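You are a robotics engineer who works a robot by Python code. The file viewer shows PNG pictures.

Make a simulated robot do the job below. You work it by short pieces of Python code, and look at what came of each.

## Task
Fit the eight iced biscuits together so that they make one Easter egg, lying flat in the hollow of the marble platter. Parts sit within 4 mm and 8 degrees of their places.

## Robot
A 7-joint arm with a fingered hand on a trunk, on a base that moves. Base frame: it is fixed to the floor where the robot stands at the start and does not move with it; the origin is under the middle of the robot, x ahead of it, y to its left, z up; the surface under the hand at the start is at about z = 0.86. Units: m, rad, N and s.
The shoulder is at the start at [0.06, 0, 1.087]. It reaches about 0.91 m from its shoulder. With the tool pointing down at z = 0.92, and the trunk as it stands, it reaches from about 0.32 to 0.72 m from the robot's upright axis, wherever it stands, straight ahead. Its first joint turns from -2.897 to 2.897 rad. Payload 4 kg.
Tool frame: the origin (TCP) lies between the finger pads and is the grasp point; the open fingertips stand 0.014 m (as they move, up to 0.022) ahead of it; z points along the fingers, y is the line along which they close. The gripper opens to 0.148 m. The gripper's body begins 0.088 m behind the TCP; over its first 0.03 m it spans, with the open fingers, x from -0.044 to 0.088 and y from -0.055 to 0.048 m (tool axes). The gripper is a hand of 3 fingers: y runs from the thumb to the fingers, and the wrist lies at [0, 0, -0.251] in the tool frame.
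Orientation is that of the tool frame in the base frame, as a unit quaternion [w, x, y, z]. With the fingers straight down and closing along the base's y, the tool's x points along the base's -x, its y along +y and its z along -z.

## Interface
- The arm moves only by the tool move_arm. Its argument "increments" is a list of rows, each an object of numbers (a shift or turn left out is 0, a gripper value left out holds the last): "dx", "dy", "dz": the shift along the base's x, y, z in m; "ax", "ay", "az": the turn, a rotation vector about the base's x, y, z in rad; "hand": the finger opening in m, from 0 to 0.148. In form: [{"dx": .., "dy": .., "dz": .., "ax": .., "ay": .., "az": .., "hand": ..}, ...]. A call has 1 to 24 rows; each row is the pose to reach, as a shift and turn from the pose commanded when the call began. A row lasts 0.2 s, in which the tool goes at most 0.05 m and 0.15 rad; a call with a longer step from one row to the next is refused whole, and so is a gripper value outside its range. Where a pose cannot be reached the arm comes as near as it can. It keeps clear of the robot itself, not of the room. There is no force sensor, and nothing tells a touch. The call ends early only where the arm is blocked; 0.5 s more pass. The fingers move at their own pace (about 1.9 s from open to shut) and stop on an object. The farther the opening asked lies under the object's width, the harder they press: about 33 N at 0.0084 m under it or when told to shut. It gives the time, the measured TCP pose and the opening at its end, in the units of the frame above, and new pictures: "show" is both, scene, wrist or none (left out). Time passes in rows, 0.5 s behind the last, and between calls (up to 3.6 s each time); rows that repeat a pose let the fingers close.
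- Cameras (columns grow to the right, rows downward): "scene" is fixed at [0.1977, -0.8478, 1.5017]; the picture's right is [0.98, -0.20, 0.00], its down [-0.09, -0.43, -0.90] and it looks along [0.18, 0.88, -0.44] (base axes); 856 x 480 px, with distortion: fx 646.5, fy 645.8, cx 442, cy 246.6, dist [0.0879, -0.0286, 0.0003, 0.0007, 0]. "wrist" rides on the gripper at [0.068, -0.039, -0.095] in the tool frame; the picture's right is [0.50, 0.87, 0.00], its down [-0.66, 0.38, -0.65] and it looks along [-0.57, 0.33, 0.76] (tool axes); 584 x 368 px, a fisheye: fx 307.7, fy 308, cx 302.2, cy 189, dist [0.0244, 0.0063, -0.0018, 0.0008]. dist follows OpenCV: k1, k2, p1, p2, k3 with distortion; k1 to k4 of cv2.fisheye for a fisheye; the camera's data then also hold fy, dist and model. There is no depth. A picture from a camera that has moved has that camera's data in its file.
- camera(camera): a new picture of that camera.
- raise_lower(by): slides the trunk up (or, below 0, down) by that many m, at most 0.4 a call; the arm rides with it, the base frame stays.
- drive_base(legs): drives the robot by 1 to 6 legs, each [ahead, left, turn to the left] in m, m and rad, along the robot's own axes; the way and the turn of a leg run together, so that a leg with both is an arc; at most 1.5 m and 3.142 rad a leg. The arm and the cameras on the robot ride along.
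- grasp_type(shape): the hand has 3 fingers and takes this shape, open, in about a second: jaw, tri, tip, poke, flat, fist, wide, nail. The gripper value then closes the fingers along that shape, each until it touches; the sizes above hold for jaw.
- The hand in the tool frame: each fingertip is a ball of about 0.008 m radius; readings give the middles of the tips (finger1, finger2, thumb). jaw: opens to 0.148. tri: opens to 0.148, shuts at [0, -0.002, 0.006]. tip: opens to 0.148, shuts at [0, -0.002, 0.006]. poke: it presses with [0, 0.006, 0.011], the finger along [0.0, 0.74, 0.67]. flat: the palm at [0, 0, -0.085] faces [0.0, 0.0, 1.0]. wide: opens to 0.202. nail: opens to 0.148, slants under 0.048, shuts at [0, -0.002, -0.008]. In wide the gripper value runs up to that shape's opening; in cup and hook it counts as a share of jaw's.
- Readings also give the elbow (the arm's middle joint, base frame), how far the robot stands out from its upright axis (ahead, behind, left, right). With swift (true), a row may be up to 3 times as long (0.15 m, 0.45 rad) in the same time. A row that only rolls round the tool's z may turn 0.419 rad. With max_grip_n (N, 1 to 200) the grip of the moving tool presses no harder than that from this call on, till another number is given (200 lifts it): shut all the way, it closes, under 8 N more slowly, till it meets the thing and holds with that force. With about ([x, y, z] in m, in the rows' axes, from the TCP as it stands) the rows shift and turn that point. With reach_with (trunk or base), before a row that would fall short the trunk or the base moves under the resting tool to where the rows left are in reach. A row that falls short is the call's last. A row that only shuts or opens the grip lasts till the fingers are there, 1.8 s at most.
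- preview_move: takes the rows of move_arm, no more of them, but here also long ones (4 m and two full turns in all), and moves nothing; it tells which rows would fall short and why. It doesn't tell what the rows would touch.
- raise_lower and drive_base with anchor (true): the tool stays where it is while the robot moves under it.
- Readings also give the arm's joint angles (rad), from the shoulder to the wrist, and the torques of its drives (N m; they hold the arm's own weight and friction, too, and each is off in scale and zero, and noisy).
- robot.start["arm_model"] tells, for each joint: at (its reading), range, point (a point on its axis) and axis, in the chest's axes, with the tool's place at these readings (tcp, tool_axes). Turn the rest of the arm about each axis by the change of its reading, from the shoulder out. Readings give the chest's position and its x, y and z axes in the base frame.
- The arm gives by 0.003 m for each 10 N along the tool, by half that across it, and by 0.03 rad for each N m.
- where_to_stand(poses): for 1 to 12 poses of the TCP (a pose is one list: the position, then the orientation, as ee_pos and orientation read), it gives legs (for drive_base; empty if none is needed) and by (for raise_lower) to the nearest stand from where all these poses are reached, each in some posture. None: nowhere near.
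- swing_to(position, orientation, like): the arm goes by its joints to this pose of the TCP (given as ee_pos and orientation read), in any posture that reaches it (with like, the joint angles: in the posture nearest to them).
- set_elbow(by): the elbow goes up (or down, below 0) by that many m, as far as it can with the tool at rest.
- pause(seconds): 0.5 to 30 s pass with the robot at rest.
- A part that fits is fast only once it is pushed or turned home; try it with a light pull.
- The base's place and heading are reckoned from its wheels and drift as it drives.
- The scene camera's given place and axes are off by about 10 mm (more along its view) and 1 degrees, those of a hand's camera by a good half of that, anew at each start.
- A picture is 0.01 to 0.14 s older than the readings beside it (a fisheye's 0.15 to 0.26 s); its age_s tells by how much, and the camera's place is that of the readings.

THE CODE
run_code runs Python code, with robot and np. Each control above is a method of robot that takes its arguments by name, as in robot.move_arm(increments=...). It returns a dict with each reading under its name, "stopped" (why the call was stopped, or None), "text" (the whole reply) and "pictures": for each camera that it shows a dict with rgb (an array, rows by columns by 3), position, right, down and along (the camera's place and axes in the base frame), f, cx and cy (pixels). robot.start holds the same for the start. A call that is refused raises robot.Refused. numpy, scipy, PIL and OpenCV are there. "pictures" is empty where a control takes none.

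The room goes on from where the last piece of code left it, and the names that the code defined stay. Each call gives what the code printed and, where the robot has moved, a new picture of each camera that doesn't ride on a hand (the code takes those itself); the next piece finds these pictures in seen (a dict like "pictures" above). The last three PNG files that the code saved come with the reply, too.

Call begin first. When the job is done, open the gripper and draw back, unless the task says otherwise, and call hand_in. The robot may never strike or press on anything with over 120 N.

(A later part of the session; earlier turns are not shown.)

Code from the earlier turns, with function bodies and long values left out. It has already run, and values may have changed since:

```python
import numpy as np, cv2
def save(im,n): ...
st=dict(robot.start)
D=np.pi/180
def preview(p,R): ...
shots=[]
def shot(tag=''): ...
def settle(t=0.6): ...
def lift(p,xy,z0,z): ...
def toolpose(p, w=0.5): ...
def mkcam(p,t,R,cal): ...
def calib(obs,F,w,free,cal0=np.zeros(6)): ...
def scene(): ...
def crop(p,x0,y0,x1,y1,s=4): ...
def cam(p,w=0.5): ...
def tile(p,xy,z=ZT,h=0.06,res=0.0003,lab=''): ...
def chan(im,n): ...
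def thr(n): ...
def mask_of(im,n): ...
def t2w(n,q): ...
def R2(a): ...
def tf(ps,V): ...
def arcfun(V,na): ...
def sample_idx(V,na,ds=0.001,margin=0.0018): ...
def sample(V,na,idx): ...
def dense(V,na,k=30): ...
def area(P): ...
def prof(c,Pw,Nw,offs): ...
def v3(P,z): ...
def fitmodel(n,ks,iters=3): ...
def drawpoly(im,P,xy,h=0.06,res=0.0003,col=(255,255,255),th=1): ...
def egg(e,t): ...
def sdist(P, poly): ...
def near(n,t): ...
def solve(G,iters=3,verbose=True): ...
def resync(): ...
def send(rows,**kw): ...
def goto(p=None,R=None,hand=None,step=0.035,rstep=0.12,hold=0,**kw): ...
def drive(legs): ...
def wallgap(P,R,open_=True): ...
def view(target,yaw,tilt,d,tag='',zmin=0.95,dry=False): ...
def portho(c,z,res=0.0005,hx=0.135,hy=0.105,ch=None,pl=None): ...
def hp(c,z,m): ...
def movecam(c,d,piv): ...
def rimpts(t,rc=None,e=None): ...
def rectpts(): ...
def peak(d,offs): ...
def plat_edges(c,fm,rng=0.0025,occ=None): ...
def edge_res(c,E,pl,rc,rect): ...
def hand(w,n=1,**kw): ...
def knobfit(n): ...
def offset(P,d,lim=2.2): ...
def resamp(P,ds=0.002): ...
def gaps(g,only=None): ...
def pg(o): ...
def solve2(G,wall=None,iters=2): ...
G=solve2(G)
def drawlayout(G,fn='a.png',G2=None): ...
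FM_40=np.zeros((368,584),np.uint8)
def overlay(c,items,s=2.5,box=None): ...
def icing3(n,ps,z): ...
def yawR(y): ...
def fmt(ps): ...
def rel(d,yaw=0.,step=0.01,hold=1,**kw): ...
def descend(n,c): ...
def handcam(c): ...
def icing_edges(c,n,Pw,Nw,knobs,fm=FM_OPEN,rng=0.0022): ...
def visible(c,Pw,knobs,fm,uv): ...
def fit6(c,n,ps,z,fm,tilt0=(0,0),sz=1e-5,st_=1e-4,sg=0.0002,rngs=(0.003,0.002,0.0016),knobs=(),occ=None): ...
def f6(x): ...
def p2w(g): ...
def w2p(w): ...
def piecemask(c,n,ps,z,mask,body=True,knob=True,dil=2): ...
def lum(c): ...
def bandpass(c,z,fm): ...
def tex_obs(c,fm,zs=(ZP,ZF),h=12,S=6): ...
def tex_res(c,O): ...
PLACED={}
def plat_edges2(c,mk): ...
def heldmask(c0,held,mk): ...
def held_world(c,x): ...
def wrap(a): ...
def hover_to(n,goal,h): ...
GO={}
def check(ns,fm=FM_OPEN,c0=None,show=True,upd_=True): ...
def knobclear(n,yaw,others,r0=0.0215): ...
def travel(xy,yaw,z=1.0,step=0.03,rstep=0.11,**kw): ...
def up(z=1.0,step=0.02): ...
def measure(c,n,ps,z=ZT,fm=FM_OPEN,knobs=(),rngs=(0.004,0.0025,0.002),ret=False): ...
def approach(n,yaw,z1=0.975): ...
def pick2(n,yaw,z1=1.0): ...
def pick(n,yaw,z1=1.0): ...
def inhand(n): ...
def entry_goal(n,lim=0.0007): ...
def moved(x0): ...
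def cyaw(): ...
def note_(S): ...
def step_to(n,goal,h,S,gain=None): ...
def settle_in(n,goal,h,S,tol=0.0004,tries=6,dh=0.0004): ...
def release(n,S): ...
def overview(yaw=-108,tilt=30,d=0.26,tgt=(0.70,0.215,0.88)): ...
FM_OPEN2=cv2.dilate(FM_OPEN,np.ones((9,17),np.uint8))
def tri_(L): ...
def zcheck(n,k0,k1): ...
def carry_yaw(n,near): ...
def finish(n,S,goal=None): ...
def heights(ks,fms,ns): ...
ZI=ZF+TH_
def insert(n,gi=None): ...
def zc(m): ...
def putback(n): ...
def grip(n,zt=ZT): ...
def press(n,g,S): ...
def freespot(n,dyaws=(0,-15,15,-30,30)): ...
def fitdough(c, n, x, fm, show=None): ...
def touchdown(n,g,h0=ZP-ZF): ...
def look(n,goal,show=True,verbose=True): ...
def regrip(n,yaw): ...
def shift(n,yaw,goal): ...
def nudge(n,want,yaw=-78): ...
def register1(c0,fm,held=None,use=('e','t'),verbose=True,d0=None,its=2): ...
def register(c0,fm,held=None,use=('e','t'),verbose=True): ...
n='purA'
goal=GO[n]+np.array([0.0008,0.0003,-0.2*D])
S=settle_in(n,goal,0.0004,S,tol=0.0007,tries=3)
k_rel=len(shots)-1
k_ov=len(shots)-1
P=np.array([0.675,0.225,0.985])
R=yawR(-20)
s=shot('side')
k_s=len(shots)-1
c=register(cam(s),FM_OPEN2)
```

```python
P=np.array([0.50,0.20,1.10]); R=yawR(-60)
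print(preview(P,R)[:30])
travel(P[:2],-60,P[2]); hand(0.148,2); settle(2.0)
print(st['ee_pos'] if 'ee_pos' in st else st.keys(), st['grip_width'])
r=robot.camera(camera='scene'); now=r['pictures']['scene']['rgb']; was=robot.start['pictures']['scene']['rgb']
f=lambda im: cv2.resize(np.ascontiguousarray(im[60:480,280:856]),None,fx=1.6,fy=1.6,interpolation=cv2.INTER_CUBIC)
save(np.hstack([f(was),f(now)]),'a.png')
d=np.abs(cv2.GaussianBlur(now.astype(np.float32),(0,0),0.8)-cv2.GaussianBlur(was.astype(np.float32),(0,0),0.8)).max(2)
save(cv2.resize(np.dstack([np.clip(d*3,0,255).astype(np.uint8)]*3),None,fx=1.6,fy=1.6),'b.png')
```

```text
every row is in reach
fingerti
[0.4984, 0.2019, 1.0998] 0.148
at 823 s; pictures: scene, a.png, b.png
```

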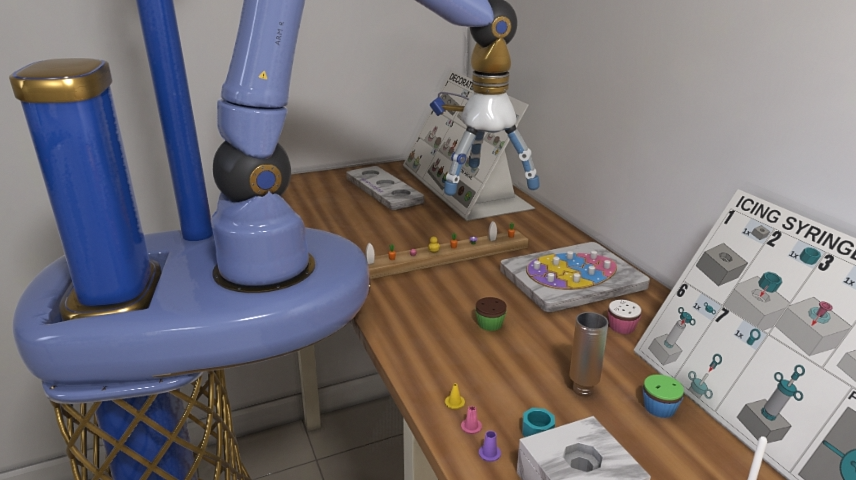

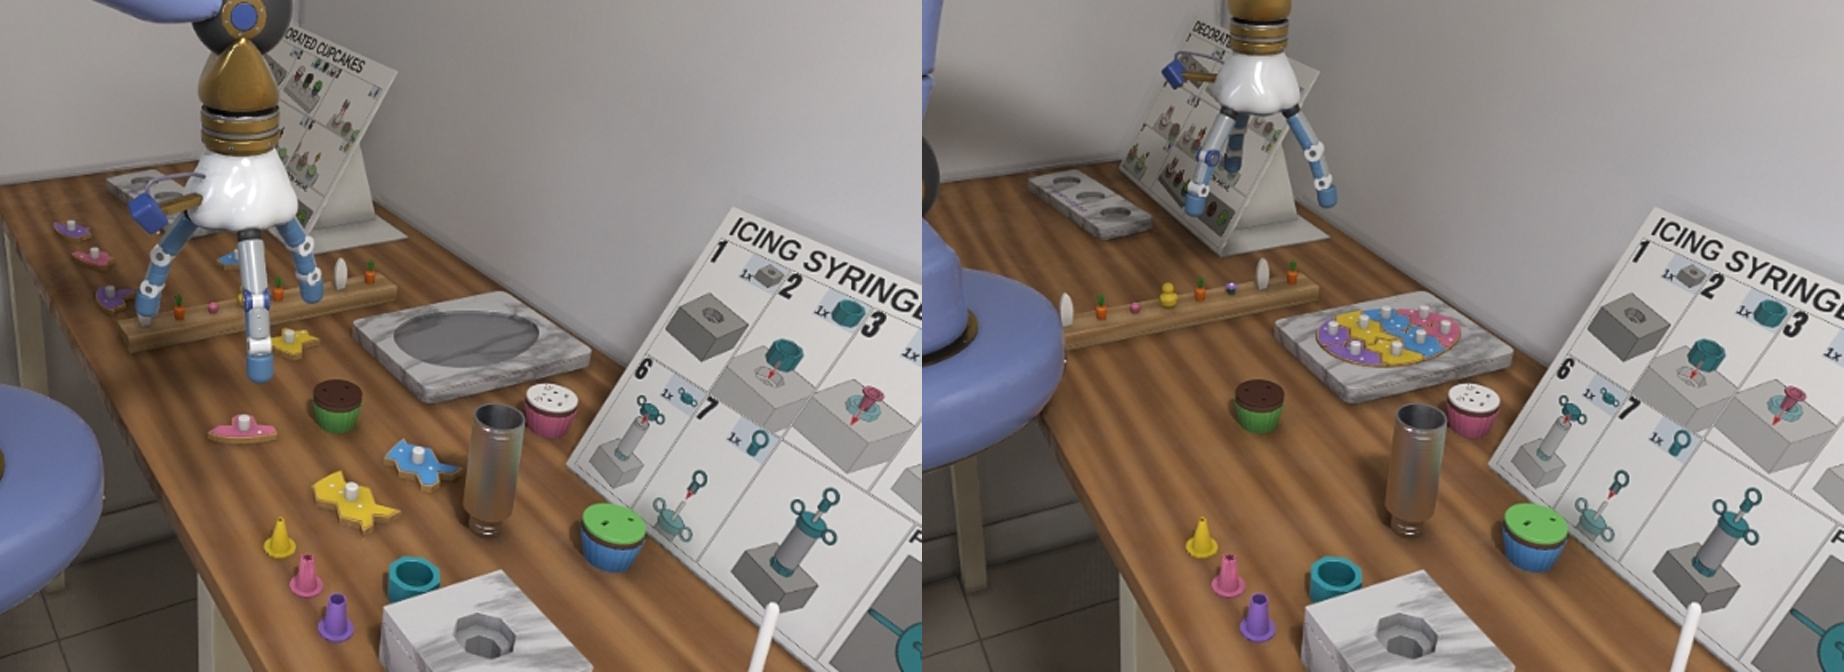

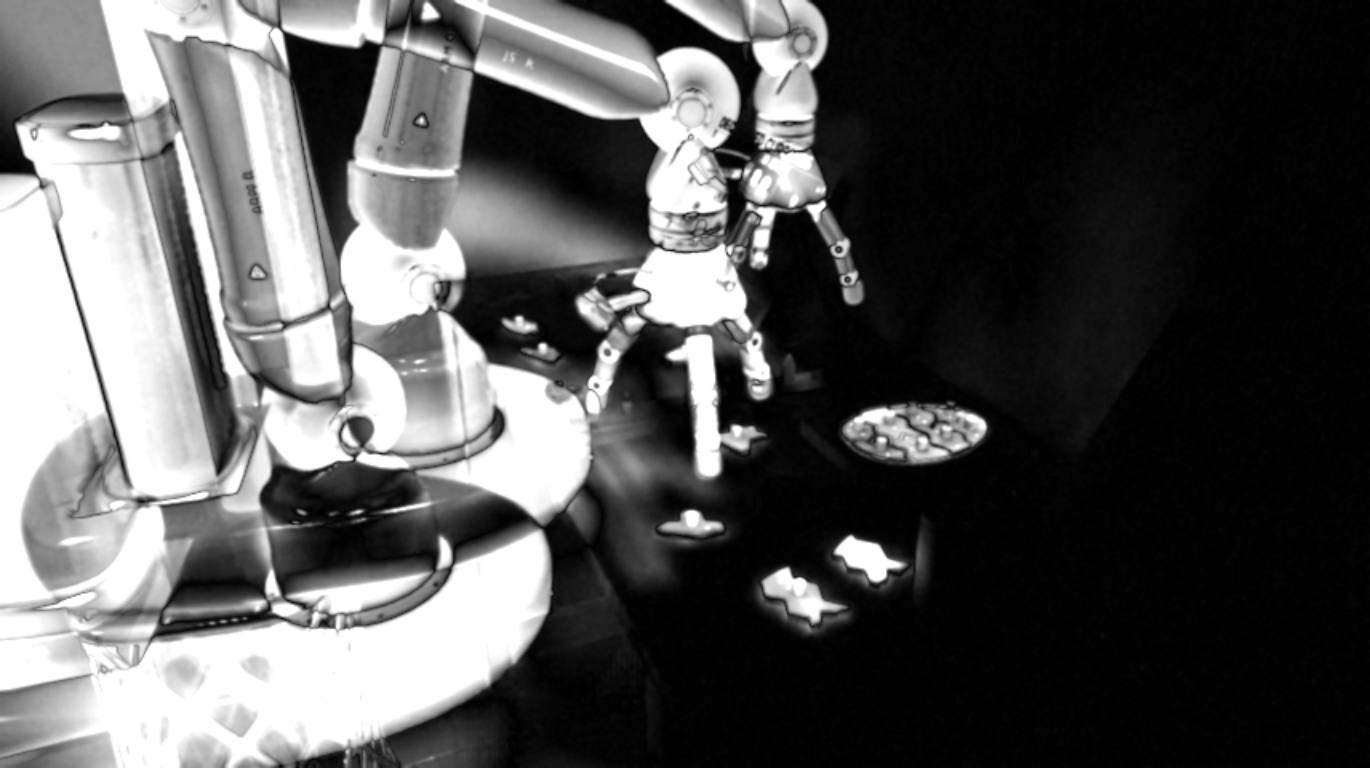

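Request:
hand_in()

```text
Handed in.
```

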